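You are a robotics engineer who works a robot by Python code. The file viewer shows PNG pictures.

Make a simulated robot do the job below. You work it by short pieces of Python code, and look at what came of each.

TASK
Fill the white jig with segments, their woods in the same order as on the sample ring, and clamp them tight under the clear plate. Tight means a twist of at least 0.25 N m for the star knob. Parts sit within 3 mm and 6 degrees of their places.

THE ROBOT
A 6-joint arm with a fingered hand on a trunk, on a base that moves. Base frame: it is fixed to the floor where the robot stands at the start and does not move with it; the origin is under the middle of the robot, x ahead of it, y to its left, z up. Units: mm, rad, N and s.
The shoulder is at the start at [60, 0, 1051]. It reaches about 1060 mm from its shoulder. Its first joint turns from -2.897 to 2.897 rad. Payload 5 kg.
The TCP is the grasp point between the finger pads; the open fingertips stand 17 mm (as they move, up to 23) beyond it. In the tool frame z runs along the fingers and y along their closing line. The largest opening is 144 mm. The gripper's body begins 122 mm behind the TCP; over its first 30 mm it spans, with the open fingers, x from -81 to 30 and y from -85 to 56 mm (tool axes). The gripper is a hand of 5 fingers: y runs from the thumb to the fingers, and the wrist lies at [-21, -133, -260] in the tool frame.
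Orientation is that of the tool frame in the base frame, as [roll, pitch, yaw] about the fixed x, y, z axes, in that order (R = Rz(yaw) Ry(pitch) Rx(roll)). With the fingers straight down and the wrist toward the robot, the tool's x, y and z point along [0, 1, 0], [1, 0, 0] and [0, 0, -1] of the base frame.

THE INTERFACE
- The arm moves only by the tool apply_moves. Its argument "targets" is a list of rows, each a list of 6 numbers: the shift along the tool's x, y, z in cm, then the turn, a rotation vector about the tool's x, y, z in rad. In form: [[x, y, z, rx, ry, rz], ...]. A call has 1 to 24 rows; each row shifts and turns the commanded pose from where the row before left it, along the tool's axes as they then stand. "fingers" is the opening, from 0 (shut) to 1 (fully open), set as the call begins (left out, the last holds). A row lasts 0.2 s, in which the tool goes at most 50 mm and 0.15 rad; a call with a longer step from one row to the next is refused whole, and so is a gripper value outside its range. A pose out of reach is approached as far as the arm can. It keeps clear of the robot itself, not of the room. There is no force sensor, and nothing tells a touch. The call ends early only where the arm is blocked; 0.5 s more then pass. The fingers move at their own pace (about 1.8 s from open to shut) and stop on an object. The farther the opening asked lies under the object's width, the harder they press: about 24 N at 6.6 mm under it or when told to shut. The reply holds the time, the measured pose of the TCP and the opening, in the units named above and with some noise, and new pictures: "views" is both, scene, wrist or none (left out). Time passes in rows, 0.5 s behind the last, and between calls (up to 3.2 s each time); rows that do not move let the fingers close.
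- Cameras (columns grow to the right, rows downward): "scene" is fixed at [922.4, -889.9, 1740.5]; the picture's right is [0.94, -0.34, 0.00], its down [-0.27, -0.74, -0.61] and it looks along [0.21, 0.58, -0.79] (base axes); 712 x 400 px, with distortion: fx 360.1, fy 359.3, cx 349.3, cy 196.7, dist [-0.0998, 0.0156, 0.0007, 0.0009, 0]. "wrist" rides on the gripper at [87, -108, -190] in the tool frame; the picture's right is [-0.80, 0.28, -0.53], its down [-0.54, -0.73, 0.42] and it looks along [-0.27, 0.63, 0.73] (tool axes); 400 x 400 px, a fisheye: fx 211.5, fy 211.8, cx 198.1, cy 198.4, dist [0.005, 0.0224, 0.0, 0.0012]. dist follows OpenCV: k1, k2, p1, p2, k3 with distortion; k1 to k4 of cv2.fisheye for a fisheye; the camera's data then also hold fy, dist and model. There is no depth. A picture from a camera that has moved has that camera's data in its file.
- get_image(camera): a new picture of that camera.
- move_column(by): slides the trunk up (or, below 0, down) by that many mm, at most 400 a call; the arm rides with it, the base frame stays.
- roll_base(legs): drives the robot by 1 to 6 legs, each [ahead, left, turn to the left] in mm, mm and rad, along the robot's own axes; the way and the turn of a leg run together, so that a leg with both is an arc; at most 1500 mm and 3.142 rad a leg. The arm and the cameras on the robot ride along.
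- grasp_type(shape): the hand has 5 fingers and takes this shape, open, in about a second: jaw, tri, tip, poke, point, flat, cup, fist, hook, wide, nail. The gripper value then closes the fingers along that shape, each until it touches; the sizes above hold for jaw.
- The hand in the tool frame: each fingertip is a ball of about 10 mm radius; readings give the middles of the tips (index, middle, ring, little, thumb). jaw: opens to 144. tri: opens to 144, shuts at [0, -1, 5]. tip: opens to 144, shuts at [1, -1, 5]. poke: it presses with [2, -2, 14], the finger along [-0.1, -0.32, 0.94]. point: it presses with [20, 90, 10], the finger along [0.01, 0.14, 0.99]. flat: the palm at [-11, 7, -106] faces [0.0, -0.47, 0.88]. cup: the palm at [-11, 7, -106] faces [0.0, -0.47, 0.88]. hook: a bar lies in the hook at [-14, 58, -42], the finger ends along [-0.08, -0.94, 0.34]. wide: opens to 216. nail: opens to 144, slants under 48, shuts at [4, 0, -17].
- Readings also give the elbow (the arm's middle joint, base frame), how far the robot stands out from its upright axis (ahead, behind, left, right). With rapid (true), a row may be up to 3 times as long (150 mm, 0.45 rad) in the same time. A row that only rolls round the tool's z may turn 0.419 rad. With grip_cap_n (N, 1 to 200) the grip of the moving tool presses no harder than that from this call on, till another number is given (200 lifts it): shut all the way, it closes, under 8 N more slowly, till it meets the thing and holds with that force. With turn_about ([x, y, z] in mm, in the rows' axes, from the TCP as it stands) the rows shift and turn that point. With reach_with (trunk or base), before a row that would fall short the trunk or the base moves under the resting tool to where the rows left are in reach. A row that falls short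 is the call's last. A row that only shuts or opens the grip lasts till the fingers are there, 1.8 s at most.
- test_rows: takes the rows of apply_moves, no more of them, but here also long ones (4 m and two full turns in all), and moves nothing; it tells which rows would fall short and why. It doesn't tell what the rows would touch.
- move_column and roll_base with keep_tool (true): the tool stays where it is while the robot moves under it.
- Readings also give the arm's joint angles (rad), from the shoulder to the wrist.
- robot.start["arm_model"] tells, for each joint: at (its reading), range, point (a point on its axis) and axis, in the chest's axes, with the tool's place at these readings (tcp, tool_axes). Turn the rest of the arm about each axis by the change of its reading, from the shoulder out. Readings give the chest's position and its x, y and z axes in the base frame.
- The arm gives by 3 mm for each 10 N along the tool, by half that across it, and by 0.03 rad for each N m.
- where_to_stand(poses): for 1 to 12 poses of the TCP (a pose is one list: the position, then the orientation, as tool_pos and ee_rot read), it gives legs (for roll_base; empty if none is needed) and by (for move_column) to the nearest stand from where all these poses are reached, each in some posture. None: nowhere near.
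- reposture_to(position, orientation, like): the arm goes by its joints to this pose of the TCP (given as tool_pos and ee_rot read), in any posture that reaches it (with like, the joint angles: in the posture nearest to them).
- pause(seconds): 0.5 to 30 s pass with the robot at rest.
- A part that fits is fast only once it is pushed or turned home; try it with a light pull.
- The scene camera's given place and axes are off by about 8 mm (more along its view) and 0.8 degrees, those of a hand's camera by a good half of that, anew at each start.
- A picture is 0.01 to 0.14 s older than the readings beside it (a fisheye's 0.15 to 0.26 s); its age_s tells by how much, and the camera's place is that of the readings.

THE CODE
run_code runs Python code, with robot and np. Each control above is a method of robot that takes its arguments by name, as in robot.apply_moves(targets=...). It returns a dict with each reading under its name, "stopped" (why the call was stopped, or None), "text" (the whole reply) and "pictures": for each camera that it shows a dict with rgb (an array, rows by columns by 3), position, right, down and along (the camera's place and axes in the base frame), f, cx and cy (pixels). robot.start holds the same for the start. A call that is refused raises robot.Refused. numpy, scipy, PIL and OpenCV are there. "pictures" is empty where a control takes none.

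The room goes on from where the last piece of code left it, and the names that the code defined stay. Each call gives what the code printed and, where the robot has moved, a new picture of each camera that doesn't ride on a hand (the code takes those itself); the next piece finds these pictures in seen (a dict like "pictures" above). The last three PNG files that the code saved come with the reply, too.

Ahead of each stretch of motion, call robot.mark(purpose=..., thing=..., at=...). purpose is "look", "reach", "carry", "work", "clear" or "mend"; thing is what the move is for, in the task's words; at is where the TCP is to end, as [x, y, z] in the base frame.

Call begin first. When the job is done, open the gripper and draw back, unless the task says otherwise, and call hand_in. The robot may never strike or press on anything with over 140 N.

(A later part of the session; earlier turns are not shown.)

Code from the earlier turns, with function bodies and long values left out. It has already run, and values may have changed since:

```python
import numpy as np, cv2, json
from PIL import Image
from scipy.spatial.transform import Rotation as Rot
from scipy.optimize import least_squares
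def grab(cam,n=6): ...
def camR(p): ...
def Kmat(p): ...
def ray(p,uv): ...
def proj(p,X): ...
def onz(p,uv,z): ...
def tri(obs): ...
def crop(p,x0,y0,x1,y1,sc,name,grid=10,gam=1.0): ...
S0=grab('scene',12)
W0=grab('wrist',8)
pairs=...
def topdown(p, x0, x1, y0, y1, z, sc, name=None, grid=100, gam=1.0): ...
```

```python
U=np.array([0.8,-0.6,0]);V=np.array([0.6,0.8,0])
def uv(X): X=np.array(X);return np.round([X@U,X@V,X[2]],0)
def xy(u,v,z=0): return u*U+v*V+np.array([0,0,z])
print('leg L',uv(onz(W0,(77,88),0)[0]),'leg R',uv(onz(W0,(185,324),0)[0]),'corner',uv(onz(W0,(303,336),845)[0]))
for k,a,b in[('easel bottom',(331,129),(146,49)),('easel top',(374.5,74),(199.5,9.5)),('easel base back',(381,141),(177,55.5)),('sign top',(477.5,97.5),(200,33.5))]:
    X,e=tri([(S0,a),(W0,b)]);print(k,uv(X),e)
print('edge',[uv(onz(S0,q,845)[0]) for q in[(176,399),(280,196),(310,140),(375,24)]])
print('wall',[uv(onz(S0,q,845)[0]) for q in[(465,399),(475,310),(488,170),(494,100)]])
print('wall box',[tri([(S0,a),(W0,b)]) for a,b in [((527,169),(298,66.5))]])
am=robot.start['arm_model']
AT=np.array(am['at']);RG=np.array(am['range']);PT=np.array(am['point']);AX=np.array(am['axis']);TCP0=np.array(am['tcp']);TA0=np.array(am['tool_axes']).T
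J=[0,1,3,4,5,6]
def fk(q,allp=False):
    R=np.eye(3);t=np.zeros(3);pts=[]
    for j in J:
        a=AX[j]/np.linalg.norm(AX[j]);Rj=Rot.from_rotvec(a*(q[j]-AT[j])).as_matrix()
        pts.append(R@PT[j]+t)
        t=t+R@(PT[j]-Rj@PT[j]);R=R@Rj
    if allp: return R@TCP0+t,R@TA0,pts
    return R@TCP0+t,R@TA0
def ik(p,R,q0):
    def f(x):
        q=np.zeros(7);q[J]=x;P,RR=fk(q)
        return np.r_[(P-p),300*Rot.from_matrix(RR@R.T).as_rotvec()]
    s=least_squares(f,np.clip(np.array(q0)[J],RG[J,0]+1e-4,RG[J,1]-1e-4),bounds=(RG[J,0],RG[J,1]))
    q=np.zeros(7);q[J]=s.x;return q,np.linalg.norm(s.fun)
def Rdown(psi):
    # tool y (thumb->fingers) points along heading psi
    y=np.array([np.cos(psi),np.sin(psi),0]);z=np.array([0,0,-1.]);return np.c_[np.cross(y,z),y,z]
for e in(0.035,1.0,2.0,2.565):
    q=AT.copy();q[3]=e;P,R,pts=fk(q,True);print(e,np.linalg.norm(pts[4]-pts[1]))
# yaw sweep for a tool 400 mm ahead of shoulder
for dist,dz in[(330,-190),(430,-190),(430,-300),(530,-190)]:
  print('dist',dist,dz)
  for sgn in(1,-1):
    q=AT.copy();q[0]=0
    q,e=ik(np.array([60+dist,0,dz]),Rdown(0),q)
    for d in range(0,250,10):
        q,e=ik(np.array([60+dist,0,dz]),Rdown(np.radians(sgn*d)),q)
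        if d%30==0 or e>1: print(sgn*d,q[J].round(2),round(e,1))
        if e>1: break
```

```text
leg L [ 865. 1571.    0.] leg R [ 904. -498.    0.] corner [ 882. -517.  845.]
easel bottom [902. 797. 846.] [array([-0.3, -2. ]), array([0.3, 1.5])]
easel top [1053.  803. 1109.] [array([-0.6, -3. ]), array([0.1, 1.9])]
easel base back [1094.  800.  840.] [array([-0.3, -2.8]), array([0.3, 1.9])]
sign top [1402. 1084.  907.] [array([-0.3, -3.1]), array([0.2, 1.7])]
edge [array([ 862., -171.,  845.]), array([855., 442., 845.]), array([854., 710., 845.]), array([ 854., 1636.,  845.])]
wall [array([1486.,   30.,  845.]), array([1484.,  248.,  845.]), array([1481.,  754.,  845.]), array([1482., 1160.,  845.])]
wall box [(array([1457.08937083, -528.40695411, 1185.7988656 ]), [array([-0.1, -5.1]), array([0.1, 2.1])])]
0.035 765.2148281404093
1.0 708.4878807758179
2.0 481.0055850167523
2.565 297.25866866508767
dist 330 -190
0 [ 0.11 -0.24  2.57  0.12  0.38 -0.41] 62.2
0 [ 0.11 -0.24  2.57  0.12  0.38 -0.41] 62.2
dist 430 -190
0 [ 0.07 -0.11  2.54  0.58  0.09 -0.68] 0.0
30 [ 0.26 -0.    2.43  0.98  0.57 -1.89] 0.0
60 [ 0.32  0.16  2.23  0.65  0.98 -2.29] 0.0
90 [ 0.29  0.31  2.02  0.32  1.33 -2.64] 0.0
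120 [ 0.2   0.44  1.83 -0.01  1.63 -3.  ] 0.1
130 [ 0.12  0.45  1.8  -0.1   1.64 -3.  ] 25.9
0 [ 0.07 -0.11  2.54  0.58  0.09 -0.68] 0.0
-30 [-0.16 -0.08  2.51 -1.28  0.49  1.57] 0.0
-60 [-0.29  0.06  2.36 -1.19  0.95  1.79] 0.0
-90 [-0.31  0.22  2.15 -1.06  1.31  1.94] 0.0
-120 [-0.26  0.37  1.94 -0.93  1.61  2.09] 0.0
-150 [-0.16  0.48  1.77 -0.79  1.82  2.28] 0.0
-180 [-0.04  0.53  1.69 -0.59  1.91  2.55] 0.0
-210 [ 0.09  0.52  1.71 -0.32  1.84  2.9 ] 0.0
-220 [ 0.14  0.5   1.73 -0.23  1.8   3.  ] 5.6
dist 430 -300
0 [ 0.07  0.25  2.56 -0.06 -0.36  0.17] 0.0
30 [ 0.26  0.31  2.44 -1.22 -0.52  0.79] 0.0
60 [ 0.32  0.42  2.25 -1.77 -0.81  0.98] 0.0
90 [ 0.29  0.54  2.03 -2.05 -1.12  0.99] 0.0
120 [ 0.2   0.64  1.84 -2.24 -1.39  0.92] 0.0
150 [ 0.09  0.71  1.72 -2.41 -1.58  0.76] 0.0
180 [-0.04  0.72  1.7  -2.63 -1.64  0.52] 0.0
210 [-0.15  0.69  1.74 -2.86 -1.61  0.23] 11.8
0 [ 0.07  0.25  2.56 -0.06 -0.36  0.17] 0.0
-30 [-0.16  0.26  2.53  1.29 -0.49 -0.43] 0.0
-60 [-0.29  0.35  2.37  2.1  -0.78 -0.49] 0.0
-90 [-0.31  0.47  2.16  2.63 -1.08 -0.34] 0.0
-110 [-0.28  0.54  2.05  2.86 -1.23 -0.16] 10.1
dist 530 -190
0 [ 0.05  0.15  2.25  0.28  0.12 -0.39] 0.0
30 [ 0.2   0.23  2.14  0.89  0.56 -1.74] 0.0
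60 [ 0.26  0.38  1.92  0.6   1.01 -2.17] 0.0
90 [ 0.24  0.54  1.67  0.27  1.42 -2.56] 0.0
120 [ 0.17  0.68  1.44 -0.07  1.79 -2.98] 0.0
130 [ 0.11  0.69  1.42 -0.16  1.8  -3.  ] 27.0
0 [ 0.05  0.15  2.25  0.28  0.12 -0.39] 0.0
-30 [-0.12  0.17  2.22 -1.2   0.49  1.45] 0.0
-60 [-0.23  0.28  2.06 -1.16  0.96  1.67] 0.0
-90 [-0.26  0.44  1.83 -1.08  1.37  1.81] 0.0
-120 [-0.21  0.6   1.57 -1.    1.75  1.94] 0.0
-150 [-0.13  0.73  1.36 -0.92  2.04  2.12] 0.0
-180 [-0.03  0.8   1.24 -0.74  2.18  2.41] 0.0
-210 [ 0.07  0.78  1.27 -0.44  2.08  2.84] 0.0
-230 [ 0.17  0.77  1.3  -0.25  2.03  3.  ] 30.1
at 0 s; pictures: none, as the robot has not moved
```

```python
segs_px={'y1':[(289,231),(302.5,222),(295.5,218.5),(286.5,224)],'y2':[(310,228),(315.5,242),(322.5,237),(319.5,228)],
'c1':[(374.5,215),(365,227),(360,221),(365.5,213.5)],'b1':[(391,151),(390,162),(397,160.5),(397.5,153.5)],
'b2':[(413.5,125),(427.5,125),(424,120.5),(416.5,120)],'c2':[(475,128),(465.5,134.5),(462.5,130.3),(468,126)],
'r1':[(390.5,317.5),(410.5,323.5),(404,332),(392,328.5)],'r2':[(429.5,354),(450.5,363.5),(450,351.5),(438,346)]}
H0=np.arctan2(-0.6,0.8)
SEG={}
for k,c in segs_px.items():
    P=onz(S0,c,865);a=(P[0]+P[1])/2;b=(P[2]+P[3])/2;d=P[1]-P[0];n=np.array([-d[1],d[0],0]);n*=np.sign(n@(a-b))
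    SEG[k]=((a+b)/2,np.arctan2(n[1],n[0]))
    print(k,uv((a+b)/2),'phi',round(np.degrees(SEG[k][1]-H0)),'L',np.linalg.norm(d).round(1),np.linalg.norm(P[2]-P[3]).round(1),'D',np.linalg.norm(a-b).round(1))
P=onz(S0,[(332.5,173.3),(348,176.8),(355.5,188),(351.5,200.5),(335.5,207),(319,202.5),(312.5,190.5),(318,178.8)],862)
c=P.mean(0);print(uv(c),np.linalg.norm(P-c,axis=1).round(1),np.degrees(np.arctan2(*(P-c)[:,1::-1].T)-H0).round(1))
print('shelf',[onz(S0,q,z)[0].round() for q in[(55,185),(42,222)] for z in(880,800)])
def RT(psi,tilt=0,pitch=0):
    # psi in deg from table normal; tilt>0 leans the hand's top toward tool +x; pitch>0 leans it toward tool +y
    return Rdown(np.radians(psi)+H0)@Rot.from_euler('y',-np.radians(tilt)).as_matrix()@Rot.from_euler('x',np.radians(pitch)).as_matrix()
def chk(stand,u,v,z,psi,tilt=0):
    bu,bv,hd,cz=stand
    Rb=Rot.from_euler('z',H0+np.radians(hd)).as_matrix();cb=xy(bu,bv,cz)
    p=Rb.T@(xy(u,v,z)-cb);R=Rb.T@RT(psi,tilt)
    best=None
    for j4 in(-1,0,1):
        q0=np.array([-np.arctan2(p[1],p[0]-60),0.2,0,2,j4,1,-2*j4]);q,e=ik(p,R,q0)
        if q[5]>0 and(best is None or e<best[1]-0.01): best=(q,e)
    return best if best else (q,e)
def slot(th): return 1015+49*np.cos(np.radians(th)),505+49*np.sin(np.radians(th))
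poses={'y1':(951,345,865,-29),'y2':(1021,334,865,39),'c1':(1146,425,865,-15),'b1':(1162,696,865,8,-10),'b2':(1217,894,865,104),'c2':(1395,915,865,-29),'r1':(1305,148,865,96),'r2':(1417,106,865,85,20),
'Y1':(*slot(12.5),875,12.5),'Y2':(*slot(-167.5),875,12.5),'R1':(*slot(-32.5),875,-32.5),'R2':(*slot(147.5),875,-32.5,20),'C1':(*slot(102.5),875,102.5),'C2':(*slot(-77.5),875,-77.5),'B1':(*slot(57.5),875,-122.5,-10),'B2':(*slot(-122.5),875,57.5),'plate':(1182,537,870,0),'knob':(1236,423,860,0),'k0':(1015,505,905,0),'k+':(1015,505,905,90),'k-':(1015,505,905,-90)}
for st in[(620,150,0,900),(560,300,0,900),(600,620,0,900),(540,505,0,900)]:
    print(st)
    for k,p in poses.items():
        q,e=chk(st,*p);print('  ',k,q[J].round(2),round(e,1))
```

```text
y1 [944. 346. 865.] phi -32 L 48.1 31.4 D 24.1
y2 [1022.  334.  865.] phi -141 L 50.3 31.9 D 24.6
c1 [1143.  425.  865.] phi -17 L 51.4 31.7 D 24.2
b1 [1163.  698.  865.] phi 189 L 52.3 33.2 D 22.8
b2 [1218.  900.  865.] phi -72 L 51.9 27.9 D 26.9
c2 [1392.  915.  865.] phi -33 L 56.2 35.2 D 22.5
r1 [1304.  147.  865.] phi 89 L 50.5 29.8 D 25.3
r2 [1416.  109.  865.] phi -99 L 51.5 29.9 D 26.0
[1015.  506.  862.] [67.7 68.1 67.6 70.1 68.9 68.3 67.6 68.6] [ 113.1   67.4   21.9  -21.6  -67.6 -113.6  201.1  157.6]
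shelf [array([236., 116., 880.]), array([172., 210., 800.]), array([218., -35., 880.]), array([152.,  44., 800.])]
(620, 150, 0, 900)
   y1 [-1.03 -0.44  2.38 -1.12  1.49  1.34] 0.0
   y2 [-0.32 -0.5   2.42  0.17  0.74 -0.78] 0.0
   c1 [-0.71  0.03  1.96 -0.97  1.04  1.07] 0.0
   b1 [-0.91  0.43  1.45 -0.72  0.85  0.89] 0.0
   b2 [-0.81  1.21  0.21  0.16  1.4  -1.44] 83.5
   c2 [-0.93  1.26  0.21 -1.07  1.38  1.09] 186.7
   r1 [ 0.2   0.72  0.99 -0.06  2.01 -2.56] 0.0
   r2 [ 0.26  0.74  0.97  0.27  1.54 -2.47] 0.0
   Y1 [-0.89 -0.07  2.04 -0.81  0.86  0.8 ] 0.0
   Y2 [-1.07 -0.28  2.23 -0.91  0.98  0.94] 0.0
   R1 [-0.99  0.07  1.88 -1.12  1.5   1.36] 0.0
   R2 [-1.17  0.34  1.56 -1.28  2.07  0.98] 0.0
   C1 [-0.64  0.09  1.86  0.37  1.2  -1.81] 0.0
   C2 [-0.97  0.25  1.66 -1.17  2.09  1.66] 0.0
   B1 [-0.96  0.67  1.06 -1.46  2.84  1.85] 0.0
   B2 [-0.64 -0.33  2.27  0.19  0.72 -0.8 ] 0.0
   plate [-0.78  0.24  1.69 -0.87  0.96  0.86] 0.0
   knob [-0.54  0.17  1.8  -0.72  0.78  0.66] 0.0
   k0 [-1.03 -0.14  2.03 -0.98  1.17  1.  ] 0.0
   k+ [-0.56 -0.06  1.95  0.34  1.16 -1.63] 0.0
   k- [-1.    0.39  1.39 -1.3   2.45  1.6 ] 0.0
(560, 300, 0, 900)
   y1 [-0.42 -0.64  2.51 -0.93  1.12  0.91] 0.0
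   y2 [ 0.21 -0.32  2.29  0.41  1.   -1.53] 0.0
   c1 [-0.34 -0.04  2.03 -0.78  0.79  0.76] 0.0
   b1 [-0.64  0.25  1.7  -0.48  0.66  0.6 ] 0.0
   b2 [-0.62  1.18  0.21  0.1   1.66 -1.67] 46.5
   c2 [-0.79  1.23  0.21 -1.06  1.44  0.92] 132.9
   r1 [ 0.38  1.17  0.21 -0.4   2.56 -2.89] 28.8
   r2 [ 0.42  1.19  0.21  0.11  1.91 -2.56] 33.6
   Y1 [-0.48 -0.21  2.17 -0.46  0.66  0.29] 0.0
   Y2 [-0.58 -0.5   2.4  -0.55  0.77  0.37] 0.0
   R1 [-0.64 -0.12  2.09 -1.05  1.22  1.19] 0.0
   R2 [-0.91  0.07  1.9  -1.23  1.78  0.98] 0.0
   C1 [-0.28  0.05  1.9   0.27  1.46 -2.18] 0.0
   C2 [-0.67  0.06  1.89 -1.15  1.84  1.57] 0.0
   B1 [-0.73  0.43  1.42 -1.22  2.4   2.02] 0.0
   B2 [-0.12 -0.33  2.28  0.38  1.01 -1.5 ] 0.0
   plate [-0.46  0.13  1.82 -0.66  0.76  0.56] 0.0
   knob [-0.21  0.17  1.79 -0.4   0.64  0.2 ] 0.0
   k0 [-0.61 -0.35  2.21 -0.75  0.92  0.64] 0.0
   k+ [-0.17 -0.05  1.94  0.27  1.44 -2.05] 0.0
   k- [-0.73  0.17  1.68 -1.22  2.16  1.58] 0.0
(600, 620, 0, 900)
   y1 [ 0.95 -0.44  2.38  0.24  0.76 -0.92] 0.0
   y2 [ 0.96  0.11  1.85  0.22  1.55 -2.32] 0.0
   c1 [ 0.48 -0.1   2.08  0.1   0.62 -0.55] 0.0
   b1 [ 0.02 -0.13  2.14  0.3   0.64 -0.59] 0.0
   b2 [-0.24  0.56  1.24  0.16  1.67 -2.22] 0.0
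   c2 [-0.51  0.82  0.82 -0.99  1.41  0.75] 0.0
   r1 [ 0.74  1.19  0.18 -0.51  2.54  3.  ] 128.4
   r2 [ 0.77  1.22  0.21  0.15  1.86 -2.86] 136.2
   Y1 [ 0.51 -0.33  2.28  0.36  0.91 -1.31] 0.0
   Y2 [ 0.77 -0.54  2.43  0.34  1.15 -1.59] 0.0
   R1 [ 0.31 -0.43  2.35 -0.45  0.71  0.24] 0.0
   R2 [-0.17 -0.58  2.47 -1.11  1.25  0.59] 0.0
   C1 [ 0.46  0.01  1.94 -0.16  1.98 -2.98] 0.0
   C2 [ 0.12 -0.33  2.27 -1.05  1.27  1.19] 0.0
   B1 [-0.18 -0.07  2.06 -1.16  1.87  1.92] 0.0
   B2 [ 0.8  -0.11  2.08  0.14  1.66 -2.49] 0.0
   plate [ 0.26 -0.08  2.06  0.14  0.65 -0.64] 0.0
   knob [ 0.46  0.18  1.79  0.28  0.74 -0.95] 0.0
   k0 [ 0.55 -0.54  2.35  0.2   0.95 -1.03] 0.0
   k+ [ 0.58  0.03  1.85 -0.14  2.02 -2.89] 0.0
   k- [-0.05 -0.31  2.18 -1.15  1.63  1.31] 0.0
(540, 505, 0, 900)
   y1 [ 0.47 -0.54  2.45 -0.21  0.68 -0.12] 0.0
   y2 [ 0.69 -0.01  1.99  0.34  1.33 -2.05] 0.0
   c1 [ 0.16 -0.04  2.02 -0.28  0.6   0.04] 0.0
   b1 [-0.24  0.07  1.93  0.02  0.57 -0.11] 0.0
   b2 [-0.38  0.96  0.58  0.06  1.84 -2.03] 0.0
   c2 [-0.6   1.19  0.21 -1.05  1.58  0.65] 51.3
   r1 [ 0.6   1.17  0.22 -0.34  2.39 -3.  ] 111.0
   r2 [ 0.63  1.22  0.21  0.18  1.79 -2.71] 117.0
   Y1 [ 0.12 -0.27  2.22  0.18  0.7  -0.75] 0.0
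   Y2 [ 0.25 -0.56  2.43  0.2   0.84 -0.93] 0.0
   R1 [-0.08 -0.28  2.23 -0.8   0.86  0.76] 0.0
   R2 [-0.48 -0.27  2.24 -1.19  1.43  0.82] 0.0
   C1 [ 0.17  0.07  1.87  0.03  1.8  -2.66] 0.0
   C2 [-0.2  -0.14  2.1  -1.12  1.48  1.37] 0.0
   B1 [-0.39  0.17  1.78 -1.17  2.05  1.97] 0.0
   B2 [ 0.46 -0.17  2.13  0.29  1.42 -2.14] 0.0
   plate [-0.02  0.05  1.92 -0.18  0.62 -0.12] 0.0
   knob [ 0.2   0.23  1.72  0.06  0.66 -0.53] 0.0
   k0 [ 0.08 -0.46  2.3  -0.12  0.77 -0.32] 0.0
   k+ [ 0.3   0.04  1.84  0.05  1.81 -2.56] 0.0
   k- [-0.32 -0.07  1.96 -1.18  1.82  1.44] 0.0
at 0 s; pictures: none, as the robot has not moved
```

```python
LOG=[]
def show(r):
    LOG.append(r)
    print('t',r['time_s'],'stopped',r['stopped'],'pos',r['tool_pos'],uv(r['tool_pos']),'rot',r['ee_rot'],'w',r['gripper_width'])
    print('  q',r['joint angles'],'base',r['robot x, y, heading'],'chest',r['chest position'],'tips',r['fingertips'][0],r['fingertips'][4])
d=xy(560,130)[:2];th=H0
c,s_=np.cos(-th/2),np.sin(-th/2)
al=np.array([[c,-s_],[s_,c]])@d/(np.sin(th/2)/(th/2));print(al)
robot.mark(purpose='reach',thing='yellow segment',at=[float(a) for a in SEG['y1'][0]])
r=robot.roll_base(legs=[[float(al[0]),float(al[1]),float(th)]]);show(r)
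r=robot.grasp_type(shape='tip');show(r);print(r['text'])
S1=grab('scene',4);W1=grab('wrist',4)
crop(S1,100,150,400,400,4,'a.png',20)
crop(W1,0,0,400,400,3,'b.png',20)
```

```text
[582.36850346 -54.69759425]
t 3.4 stopped None pos [643.0, -726.9, 1080.2] [ 951. -196. 1080.] rot [-3.141, -0.003, 0.938] w 143.7
  q [1.077, -0.119, 0.0, 1.946, 0.297, 1.262, -1.676] base [528.7, -227.6, -0.635] chest [531.1, -229.2, 1050.9] tips [9.1, 80.9, 4.6] [-0.7, -83.6, 3.3]
t 4.3 stopped None pos [643.2, -727.0, 1080.3] [ 951. -196. 1080.] rot [-3.141, -0.002, 0.938] w 139.9
  q [1.077, -0.12, 0.0, 1.948, 0.298, 1.26, -1.674] base [528.7, -227.6, -0.635] chest [531.3, -229.4, 1050.9] tips [-0.5, 75.2, 5.1] [-0.7, -83.6, 3.3]
time_s: 4.3
tool_pos: [643.2, -727.0, 1080.3]
ee_rot: [-3.141, -0.002, 0.938]
gripper_width: 139.9
shape: tip
fingertips: [[-0.5, 75.2, 5.1], [-12.9, -5.0, -64.0], [-35.7, -10.5, -72.8], [-52.4, -12.9, -80.1], [-0.7, -83.6, 3.3]]
joint angles: [1.077, -0.12, 0.0, 1.948, 0.298, 1.26, -1.674]
elbow: [581.5, -260.3, 1405.7]
trunk travel left (down, up): [-460.0, 130.0]
robot x, y, heading: [528.7, -227.6, -0.635]
stands out: [474.0, 319.0, 319.0, 423.0]
chest position: [531.3, -229.4, 1050.9]
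chest axes: [[0.8062, -0.5916, -0.0001], [0.5916, 0.8062, 0.0004], [-0.0001, -0.0004, 1.0]]
at 4 s; pictures: scene, a.png, b.png
```

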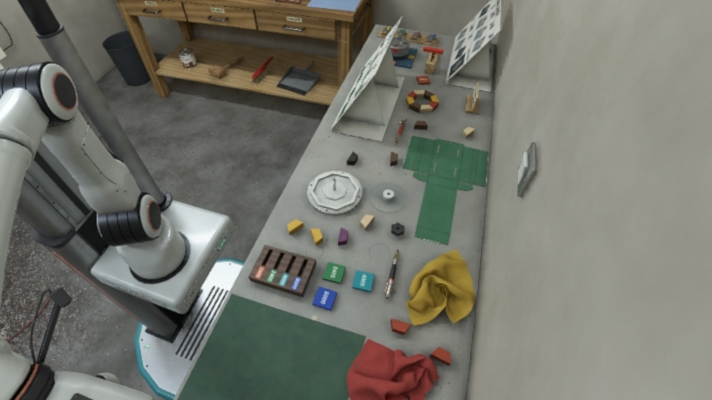

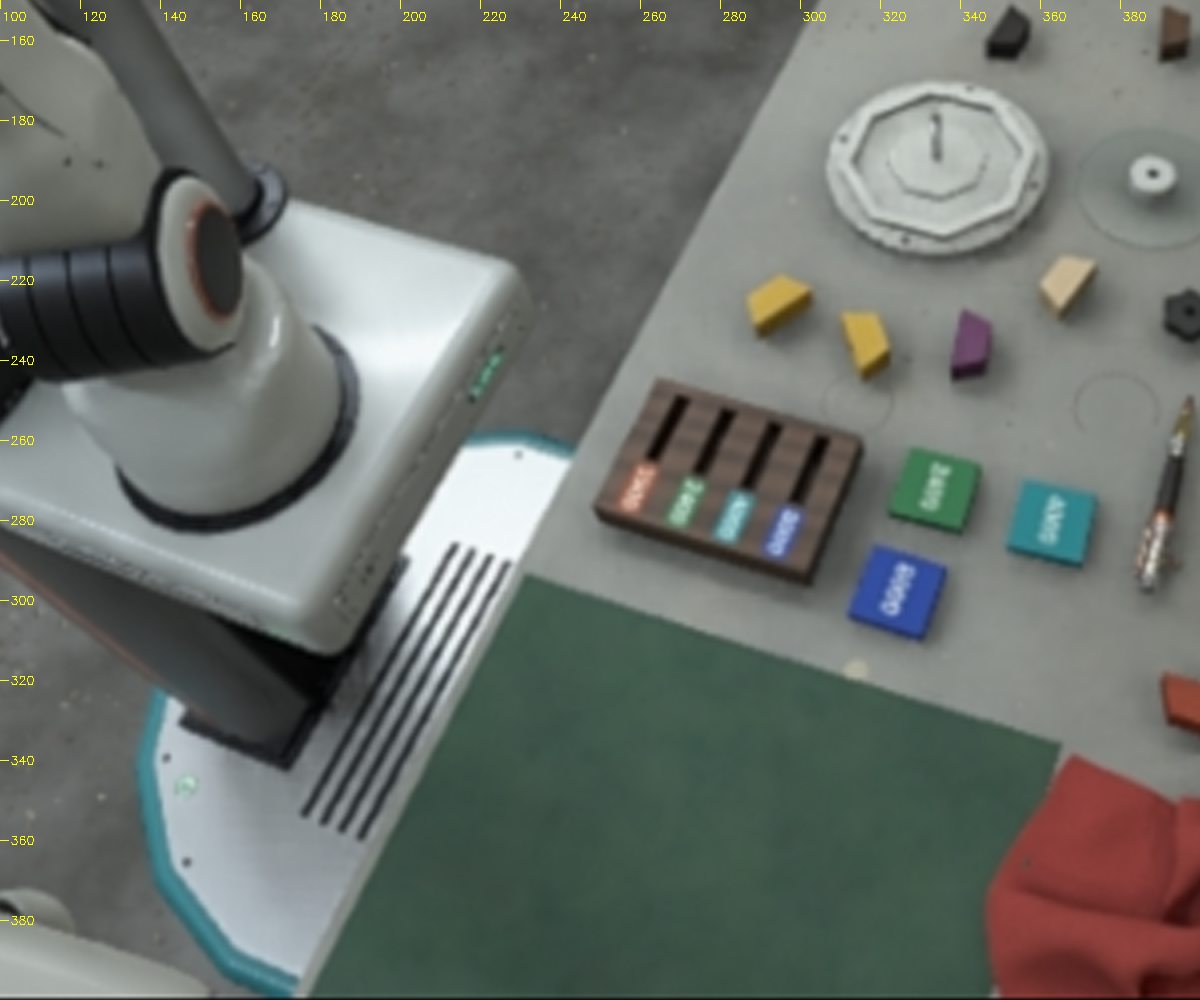

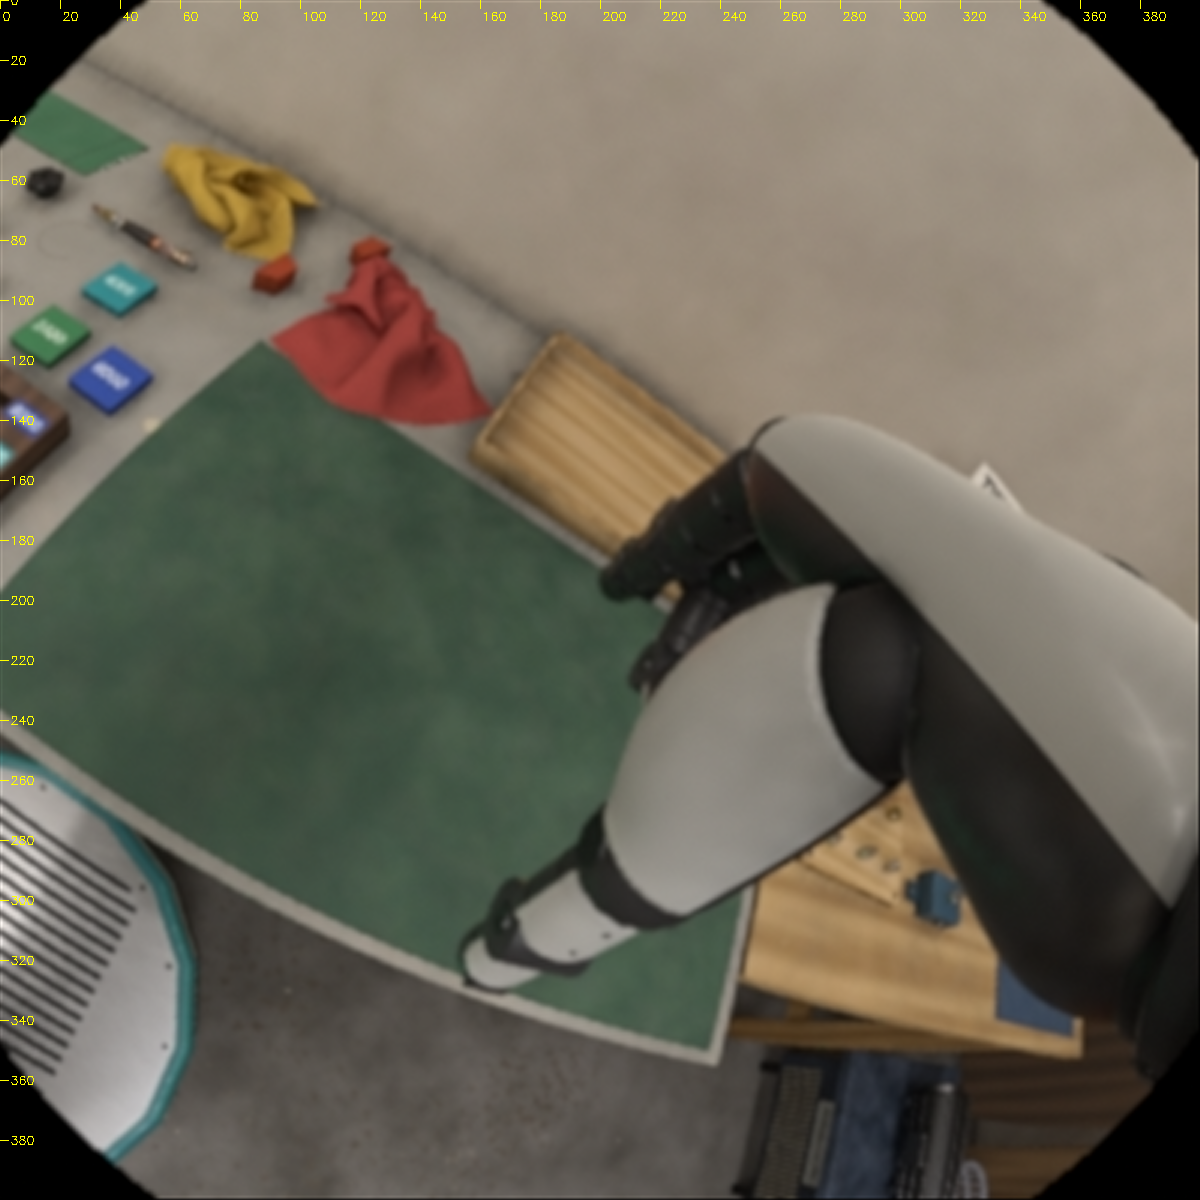

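```python
print('shelf',[uv(onz(S1,q,880)[0]) for q in[(228,217),(178,305)]])
def pose(r=None):
    r=r or LOG[-1]
    return np.array(r['tool_pos'],float),Rot.from_euler('xyz',r['ee_rot']).as_matrix()
def angs(R):
    y=R[:,1];psi=np.degrees(np.arctan2(y[1],y[0])-H0);psi=(psi+180)%360-180
    e=Rot.from_matrix(RT(psi).T@R).as_rotvec()
    return round(psi,2),round(-np.degrees(e[1]),2),round(np.degrees(e[0]),2)
def path(wps,start=None,vmax=40.,wmax=0.135,blend=25.,ease=True,nmin=1):
    """wps: list of (pos,R). Returns dense-sampled poses for rows with rounded corners and eased speed."""
    P0,R0=start or pose()
    pts=[(P0,R0)]+[(np.array(p,float),R) for p,R in wps]
    D=[];
    for (pa,Ra),(pb,Rb) in zip(pts[:-1],pts[1:]):
        rv=Rot.from_matrix(Ra.T@Rb).as_rotvec()
        n=max(2,int(max(np.linalg.norm(pb-pa),np.linalg.norm(rv)*vmax/wmax)/1.0))
        for t in np.arange(n)/n: D.append((pa+(pb-pa)*t,Ra@Rot.from_rotvec(rv*t).as_matrix()))
    D.append(pts[-1])
    P=np.array([d[0] for d in D]);Q=Rot.from_matrix(np.array([d[1] for d in D])).as_quat()
    for i in range(1,len(Q)):
        if Q[i]@Q[i-1]<0: Q[i]*=-1
    if len(wps)>1 and blend>0:
        P2=P.copy();Q2=Q.copy()
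        for i in range(len(P)):
            k=int(min(blend,i,len(P)-1-i));P2[i]=P[i-k:i+k+1].mean(0);Q2[i]=Q[i-k:i+k+1].mean(0)
        P,Q=P2,Q2/np.linalg.norm(Q2,axis=1,keepdims=True)
    Rs=Rot.from_quat(Q)
    ds=np.maximum(np.linalg.norm(np.diff(P,axis=0),axis=1)/vmax,(Rs[:-1].inv()*Rs[1:]).magnitude()/wmax)
    s=np.r_[0,np.cumsum(ds)];L=s[-1]
    for n in range(nmin,200):
        w=np.ones(n)
        if ease and n>=3:
            w[0]=0.5;w[-1]=0.35
            if n>=5: w[-2]=0.7
        if L/w.sum()<=1: break
    st=np.cumsum(w)/w.sum()*L
    out=[]
    for a in st:
        f=np.interp(a,s,np.arange(len(s)));i=min(int(f),len(s)-2);t=f-i
        q=Q[i]*(1-t)+Q[i+1]*t
        out.append((P[i]*(1-t)+P[i+1]*t,Rot.from_quat(q).as_matrix()))
    return [(P0,R0)]+out
def rows_of(ps):
    return [[float(a) for a in np.r_[Ra.T@(pb-pa)/10,Rot.from_matrix(Ra.T@Rb).as_rotvec()]] for (pa,Ra),(pb,Rb) in zip(ps[:-1],ps[1:])]
def simq(ps):
    r=LOG[-1];q=np.array(r['joint angles']);cb=np.array(r['chest position']);Rb=np.array(r['chest axes']).T;Qs=[];E=[]
    for p,R in ps:
        q,e=ik(Rb.T@(p-cb),Rb.T@R,q);Qs.append(q[J]);E.append(e)
    Qs=np.array(Qs);return Qs,np.array(E)
def go(wps,fingers=None,cap=None,dry=False,**kw):
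    ps=path(wps,**kw);rows=rows_of(ps)
    Qs,E=simq(ps)
    print('rows',len(rows),'ikerr',E.max().round(1),'max dq',np.abs(np.diff(Qs,axis=0)).max(0).round(2),'qend',Qs[-1].round(2))
    if dry: return ps
    assert E.max()<3,'unreachable'
    for i in range(0,len(rows),24):
        a=dict(targets=rows[i:i+24])
        if fingers is not None: a['fingers']=float(fingers)
        if cap is not None: a['grip_cap_n']=cap
        r=robot.apply_moves(**a)
        if r['stopped']: break
    show(r);P,R=pose()
    print('  err',(P-ps[-1][0]).round(1),np.degrees(Rot.from_matrix(R@ps[-1][1].T).as_rotvec()).round(2),'angs',angs(R))
    return r
WS={}
def snap(name,n=4,sc=3,fn='w.png'):
    p=grab('wrist',n);p['P'],p['R']=pose();p['r']=LOG[-1];WS[name]=p
    if fn: crop(p,0,0,400,400,sc,fn,20)
    return p
W1['P'],W1['R']=pose();W1['r']=LOG[-1];WS['1']=W1
W0['P'],W0['R']=pose(robot.start);W0['r']=robot.start;WS['0']=W0
r=robot.move_column(by=-100);show(r)
go([(xy(945,320,950),RT(-32))],fingers=0.31)
p=snap('y1a')
```

```text
shelf [array([757., 301., 880.]), array([764.,  21., 880.])]
t 6.1 stopped None pos [642.8, -726.7, 980.1] [ 950. -196.  980.] rot [-3.141, -0.002, 0.938] w 139.9
  q [1.077, -0.119, 0.0, 1.95, 0.3, 1.257, -1.676] base [528.7, -227.6, -0.635] chest [531.3, -229.7, 952.7] tips [-0.2, 76.3, 5.9] [-0.7, -83.6, 3.3]
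rows 15 ikerr 0.0 max dq [0.23 0.11 0.1  0.22 0.1  0.35] qend [-0.86 -0.38  2.25 -1.11  1.48  1.22]
t 7.3 stopped None pos [710.1, -636.0, 972.7] [950. -83. 973.] rot [-3.139, 0.001, 0.811] w 67.4
  q [0.869, -0.436, 0.0, 2.239, 0.253, 1.063, -1.274] base [528.7, -227.6, -0.635] chest [531.4, -229.3, 952.6] tips [-0.2, 40.9, 6.4] [-0.2, -44.6, 3.9]
  err [-237.9 -325.    22.7] [ 0.09  0.13 25.34] angs (np.float64(-6.66), np.float64(0.06), np.float64(0.15))
at 8 s; pictures: scene, w.png
```

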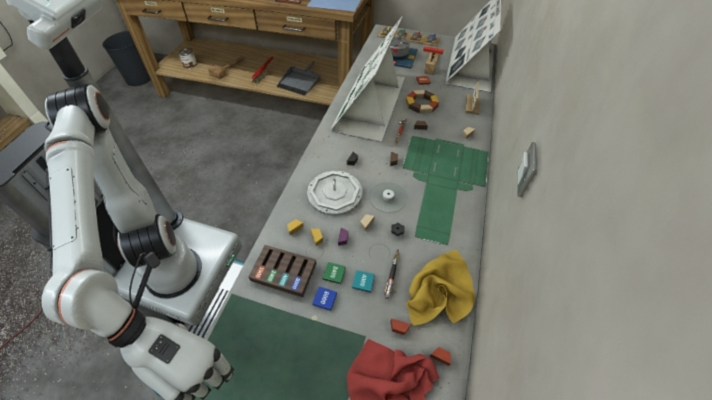

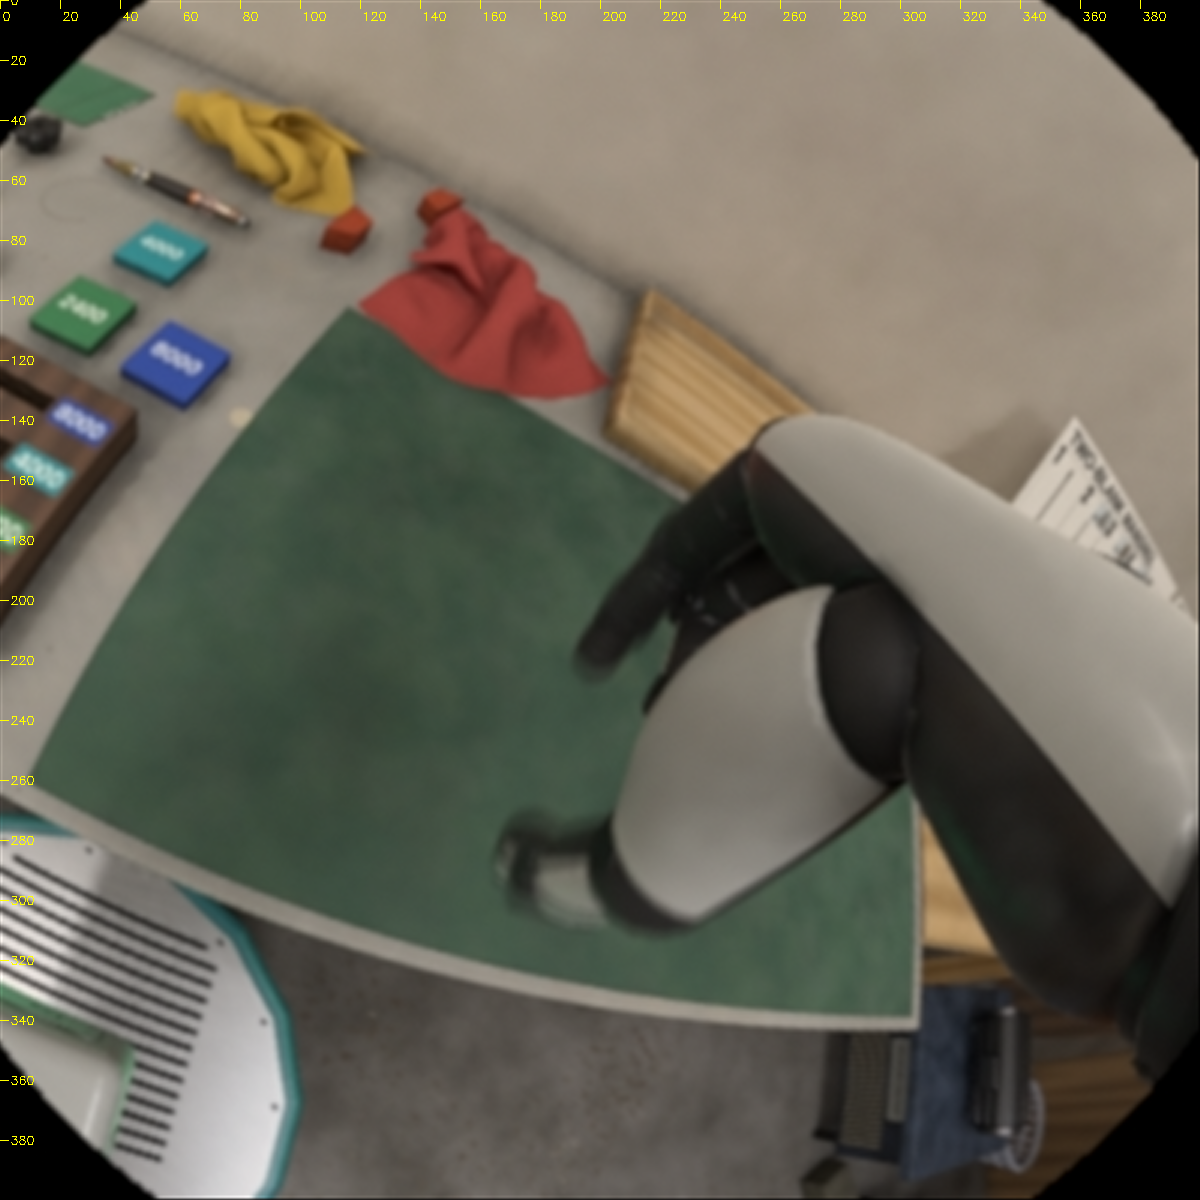

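```python
print(LOG[-1]['text']);print(LOG[-1].keys())
ps=go([(xy(945,320,950),RT(-32))],dry=True)
print(simq(ps)[0].round(2))
t=robot.test_rows(targets=rows_of(ps));print(t['text'])
```

```text
time_s: 7.3
tool_pos: [710.1, -636.0, 972.7]
ee_rot: [-3.139, 0.001, 0.811]
gripper_width: 67.4
shape: tip
fingertips: [[-0.2, 40.9, 6.4], [-12.9, -6.2, -66.9], [-35.8, -9.7, -77.5], [-52.4, -12.4, -88.2], [-0.2, -44.6, 3.9]]
joint angles: [0.869, -0.436, 0.0, 2.239, 0.253, 1.063, -1.274]
elbow: [570.7, -150.6, 1289.7]
out of reach, approached as far as the arm can: row 4 (row 4: the arm would meet the robot's body; short by 20.0 mm and 0.017 rad)
joints allow a turn about the tool's z of: [0.0, -1.396]
trunk travel left (down, up): [-360.0, 230.0]
robot x, y, heading: [528.7, -227.6, -0.635]
stands out: [459.0, 319.0, 319.0, 319.0]
chest position: [531.4, -229.3, 952.6]
chest axes: [[0.8062, -0.5917, -0.0001], [0.5917, 0.8062, 0.0], [0.0, 0.0, 1.0]]
dict_keys(['stopped', 'text', 'time_s', 'tool_pos', 'ee_rot', 'gripper_width', 'shape', 'fingertips', 'joint angles', 'elbow', 'out of reach, approached as far as the arm can', "joints allow a turn about the tool's z of", 'trunk travel left (down, up)', 'robot x, y, heading', 'stands out', 'chest position', 'chest axes', 'pictures'])
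rows 12 ikerr 0.0 max dq [0.23 0.1  0.07 0.22 0.1  0.34] qend [-0.86 -0.38  2.25 -1.11  1.48  1.22]
[[ 0.87 -0.43  2.24  0.26  1.06 -1.28]
 [ 0.82 -0.48  2.27  0.23  1.03 -1.18]
 [ 0.7  -0.58  2.34  0.14  0.98 -0.96]
 [ 0.55 -0.66  2.4   0.01  0.94 -0.69]
 [ 0.37 -0.73  2.44 -0.17  0.93 -0.38]
 [ 0.15 -0.77  2.46 -0.39  0.95 -0.03]
 [-0.07 -0.77  2.47 -0.61  1.02  0.3 ]
 [-0.29 -0.74  2.46 -0.79  1.12  0.57]
 [-0.48 -0.68  2.43 -0.92  1.22  0.79]
 [-0.63 -0.59  2.39 -1.01  1.32  0.97]
 [-0.76 -0.49  2.33 -1.07  1.4   1.11]
 [-0.83 -0.42  2.28 -1.1   1.45  1.19]
 [-0.86 -0.38  2.25 -1.11  1.48  1.22]]
would fall short: row 1, 2, 3, 4, 5, 6, 7, 8, 9, 10, 11, 12 (row 1: the arm would meet the robot's body; short by 19.0 mm and 0.017 rad; another posture of the arm reaches the last pose; with reach_with the robot looks for a place from which the rows are in reach)
fingertips at the last pose, as now bent (base frame): [[961.0, -340.0, 946.0], [934.0, -310.0, 1019.0], [910.0, -314.0, 1031.0], [895.0, -318.0, 1040.0], [934.0, -275.0, 948.0]]
at 8 s; pictures: scene
```

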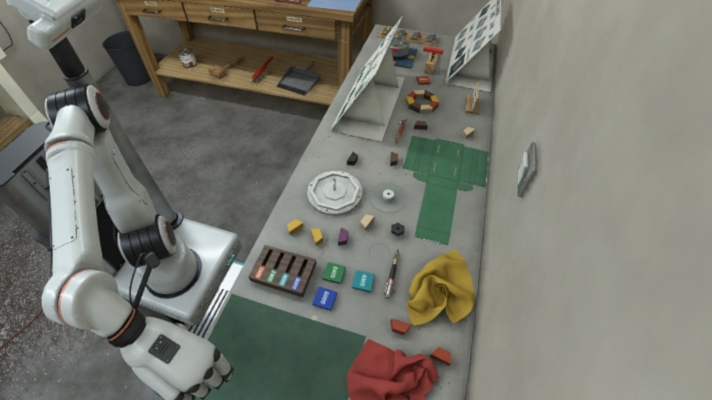

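```python
def test(wps,**kw):
    ps=path(wps,**kw);rows=rows_of(ps)
    if len(rows)>24: rows=rows_of(ps[::2]+([ps[-1]] if len(ps)%2==0 else []))
    t=robot.test_rows(targets=rows);Qs,E=simq(ps)
    print(len(ps)-1,t['text'].split('\n')[0][:230],'| minJ2',Qs[:,1].min().round(2),'E',E.max().round(1))
    return t
for um in(1030,1070):
    t=test([(xy(um,50,975),RT(-12)),(xy(um-10,220,965),RT(-24)),(xy(945,325,950),RT(-32))],blend=60)
t=test([(xy(1070,50,975),RT(-12)),(xy(1060,220,965),RT(-24)),(xy(944,346,950),RT(-32)),(xy(944,346,865),RT(-32))],blend=40)
print(t)
t=test([(xy(1070,50,975),RT(-12)),(xy(1060,220,965),RT(-24)),(xy(944,346,950),RT(-32)),(xy(*slot(-167.5),940),RT(22)),(xy(*slot(-167.5),870),RT(22))],blend=20)
t=test([(xy(1070,50,975),RT(0)),(xy(1060,220,965),RT(20)),(xy(1022,334,950),RT(39)),(xy(1022,334,860),RT(39))],blend=20)
```

```text
13 would fall short: row 1, 2, 3, 4, 5, 6, 7, 8, 9, 10, 11, 12, 13 (row 1: the arm would meet the robot's body; short by 19.0 mm and 0.017 rad; another posture of the arm reaches the last pose; with reach_with the robot looks for a p | minJ2 -0.51 E 0.0
14 would fall short: row 1, 2, 3, 4, 5, 6, 7, 8, 9, 10, 11, 12, 13, 14 (row 1: the arm would meet the robot's body; short by 18.0 mm and 0.017 rad; another posture of the arm reaches the last pose; with reach_with the robot looks for | minJ2 -0.44 E 0.0
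17 would fall short: row 1, 2, 3, 4, 5, 6, 7, 8, 9, 10, 11, 12, 13, 14, 15 (row 1: the arm would meet the robot's body; short by 18.0 mm and 0.017 rad; another posture of the arm reaches the last pose; with reach_with the robot looks | minJ2 -0.44 E 0.0
{'stopped': None, 'text': "would fall short: row 1, 2, 3, 4, 5, 6, 7, 8, 9, 10, 11, 12, 13, 14, 15 (row 1: the arm would meet the robot's body; short by 18.0 mm and 0.017 rad; another posture of the arm reaches the last pose; with reach_with the robot looks for a place from which the rows are in reach)\nfingertips at the last pose, as now bent (base frame): [[976.0, -319.0, 861.0], [949.0, -289.0, 934.0], [925.0, -292.0, 945.0], [910.0, -296.0, 954.0], [949.0, -253.0, 862.0]]", 'would fall short': "row 1, 2, 3, 4, 5, 6, 7, 8, 9, 10, 11, 12, 13, 14, 15 (row 1: the arm would meet the robot's body; short by 18.0 mm and 0.017 rad; another posture of the arm reaches the last pose; with reach_with the robot looks for a place from which the rows are in reach)", 'fingertips at the last pose, as now bent (base frame)': [[976.0, -319.0, 861.0], [949.0, -289.0, 934.0], [925.0, -292.0, 945.0], [910.0, -296.0, 954.0], [949.0, -253.0, 862.0]], 'pictures': {}}
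23 would fall short: row 1, 2, 3, 4, 5, 6, 7, 8, 9, 10, 11, 12, 13, 14, 15, 16, 17 (row 1: the arm would meet the robot's body; short by 18.0 mm and 0.017 rad; another posture of the arm reaches the last pose; with reach_with the rob | minJ2 -0.44 E 0.0
16 would fall short: row 1, 2, 3, 4, 5, 6, 7, 8, 9, 10, 11, 12, 13 (row 1: the arm would meet the robot's body; short by 14.0 mm and 0.017 rad; another posture of the arm reaches the last pose; with reach_with the robot looks for a p | minJ2 -0.43 E 0.0
at 8 s; pictures: scene
```

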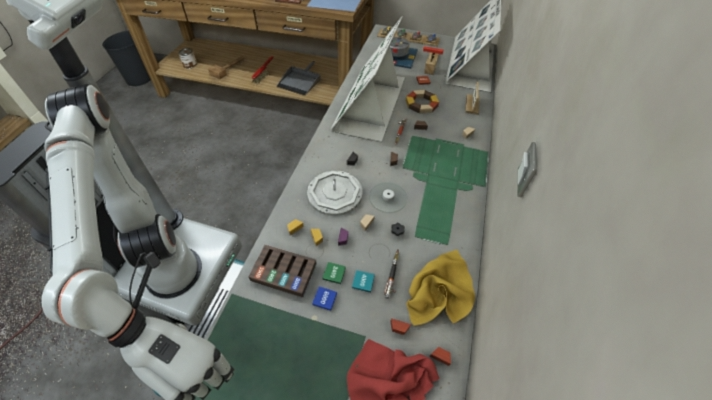

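```python
pre=[(xy(1080,-70,975),RT(-8)),(xy(1130,100,975),RT(-15))]
t=test(pre+[(xy(1080,260,965),RT(-24)),(xy(945,330,950),RT(-32))],blend=60)
t=test(pre+[(xy(1080,260,965),RT(-24)),(xy(944,346,950),RT(-32)),(xy(944,346,865),RT(-32))],blend=40)
t=test(pre+[(xy(1080,260,965),RT(-24)),(xy(944,346,950),RT(-32)),(xy(*slot(-167.5),940),RT(22)),(xy(*slot(-167.5),870),RT(22))],blend=20)
t=test(pre+[(xy(1080,260,965),RT(20)),(xy(1022,334,950),RT(39)),(xy(1022,334,860),RT(39))],blend=20)
def q2pose(q):
    r=LOG[-1];cb=np.array(r['chest position']);Rb=np.array(r['chest axes']).T
    p,R=fk(q);return cb+Rb@p,Rb@R
import re
for j1 in(-1.0,-0.8,-0.6,-0.4,-0.2,0,0.2,0.4,0.6,0.8,1.0):
    q0=np.array(LOG[-1]['joint angles']);qa=q0.copy();qa[1]=0;qa[3]=1.9
    qb=qa.copy();qb[0]=j1
    qs=[q0,(q0+qa)/2,qa]+[qa+(qb-qa)*t for t in(0.2,0.4,0.6,0.8,1)]
    j2s=np.arange(-0.2,-0.96,-0.05)
    for j2 in j2s:
        q=qb.copy();q[1]=j2;qs.append(q)
    ps=[q2pose(q) for q in qs]
    t=robot.test_rows(targets=rows_of(ps))
    w=t.get('would fall short')
    if w:
        n=int(re.findall(r'\d+',w)[0]);print(j1,n,qs[n][J].round(2),w[w.find('('):][:60])
    else: print(j1,'ok')
```

```text
17 every row is in reach | minJ2 -0.43 E 0.0
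19 every row is in reach | minJ2 -0.43 E 0.0
26 every row is in reach | minJ2 -0.43 E 0.0
19 every row is in reach | minJ2 -0.43 E 0.0
-1.0 ok
-0.8 ok
-0.6 16 [-0.6  -0.6   1.9   0.25  1.06 -1.27] (row 16: the arm would meet the robot's body; short by 16.0 
-0.4 16 [-0.4  -0.6   1.9   0.25  1.06 -1.27] (row 16: the arm would meet the robot's body; short by 23.0 
-0.2 15 [-0.2  -0.55  1.9   0.25  1.06 -1.27] (row 15: the arm would meet the robot's body; short by 10.0 
0 15 [ 0.   -0.55  1.9   0.25  1.06 -1.27] (row 15: the arm would meet the robot's body; short by 16.0 
0.2 15 [ 0.2  -0.55  1.9   0.25  1.06 -1.27] (row 15: the arm would meet the robot's body; short by 11.0 
0.4 16 [ 0.4  -0.6   1.9   0.25  1.06 -1.27] (row 16: the arm would meet the robot's body; short by 21.0 
0.6 13 [ 0.6  -0.45  1.9   0.25  1.06 -1.27] (row 13: the arm would meet the robot's body; short by 17.0 
0.8 13 [ 0.8  -0.45  1.9   0.25  1.06 -1.27] (row 13: the arm would meet the robot's body; short by 8.0 m
1.0 13 [ 1.   -0.45  1.9   0.25  1.06 -1.27] (row 13: the arm would meet the robot's body; short by 6.0 m
at 8 s; pictures: scene
```

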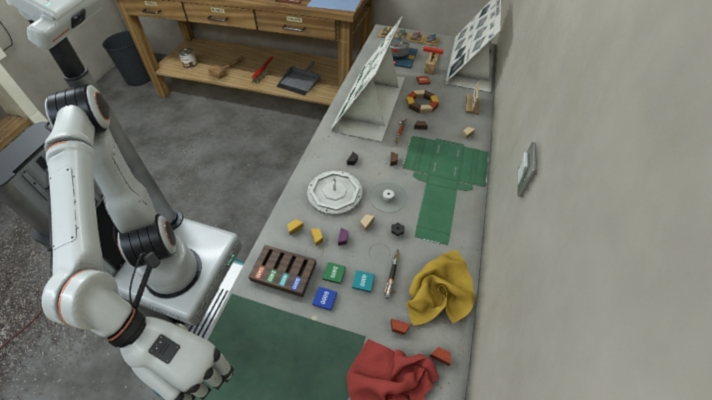

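```python
def go(wps,fingers=None,cap=None,dry=False,quiet=False,**kw):
    ps=path(wps,**kw);rows=rows_of(ps)
    Qs,E=simq(ps)
    tr=rows if len(rows)<=24 else rows_of(ps[::2]+([ps[-1]] if len(ps)%2==0 else []))
    t=robot.test_rows(targets=tr)
    print('rows',len(rows),'ikerr',E.max().round(1),'max dq',np.abs(np.diff(Qs,axis=0)).max(0).round(2),'qend',Qs[-1].round(2),t.get('would fall short','reach ok'))
    if dry: return ps
    assert 'would fall short' not in t,'unreachable'
    for i in range(0,len(rows),24):
        a=dict(targets=rows[i:i+24])
        if fingers is not None: a['fingers']=float(fingers)
        if cap is not None: a['grip_cap_n']=cap
        r=robot.apply_moves(**a)
        bad=r['stopped'] or any('out of reach' in k for k in r)
        if bad: print(r['text']);break
    show(r);P,R=pose()
    print('  err',(P-ps[-1][0]).round(1),np.degrees(Rot.from_matrix(R@ps[-1][1].T).as_rotvec()).round(2),'angs',[float(a) for a in angs(R)])
    assert not bad
    return r
robot.mark(purpose='reach',thing='yellow segment',at=[float(a) for a in SEG['y1'][0]])
go([(xy(1070,-65,975),RT(-8)),(xy(1110,100,975),RT(-14)),(xy(1060,290,965),RT(-22))],blend=70,fingers=0.31)
p=snap('a',fn='a.png')
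go([(xy(944,346,925),RT(-32))])
p=snap('y1a',fn='b.png')
```

```text
rows 14 ikerr 0.0 max dq [0.12 0.07 0.05 0.14 0.08 0.22] qend [-0.53 -0.24  2.11 -0.93  1.12  0.91] reach ok
t 11.5 stopped None pos [1022.0, -401.7, 967.5] [1059.  292.  968.] rot [3.135, -0.001, 0.546] w 42.3
  q [-0.538, -0.248, 0.0, 2.105, -0.941, 1.126, 0.909] base [528.7, -227.6, -0.635] chest [531.1, -228.9, 952.8] tips [0.3, 30.9, 6.5] [0.4, -33.3, 4.8]
  err [0.  2.3 2.5] [-0.29 -0.24  0.15] angs [-21.85, -0.06, -0.38]
rows 5 ikerr 0.0 max dq [0.11 0.02 0.05 0.06 0.09 0.12] qend [-0.91 -0.3   2.25 -1.11  1.44  1.33] reach ok
t 13.0 stopped None pos [962.5, -290.1, 925.2] [944. 345. 925.] rot [3.14, 0.003, 0.371] w 42.3
  q [-0.911, -0.302, 0.0, 2.253, -1.107, 1.44, 1.323] base [528.7, -227.6, -0.635] chest [531.1, -228.7, 952.8] tips [0.3, 30.9, 6.5] [0.4, -33.3, 4.8]
  err [-0.3 -0.5  0.2] [-0.15  0.13  0.13] angs [-31.87, 0.17, -0.09]
at 13 s; pictures: scene, a.png, b.png
```

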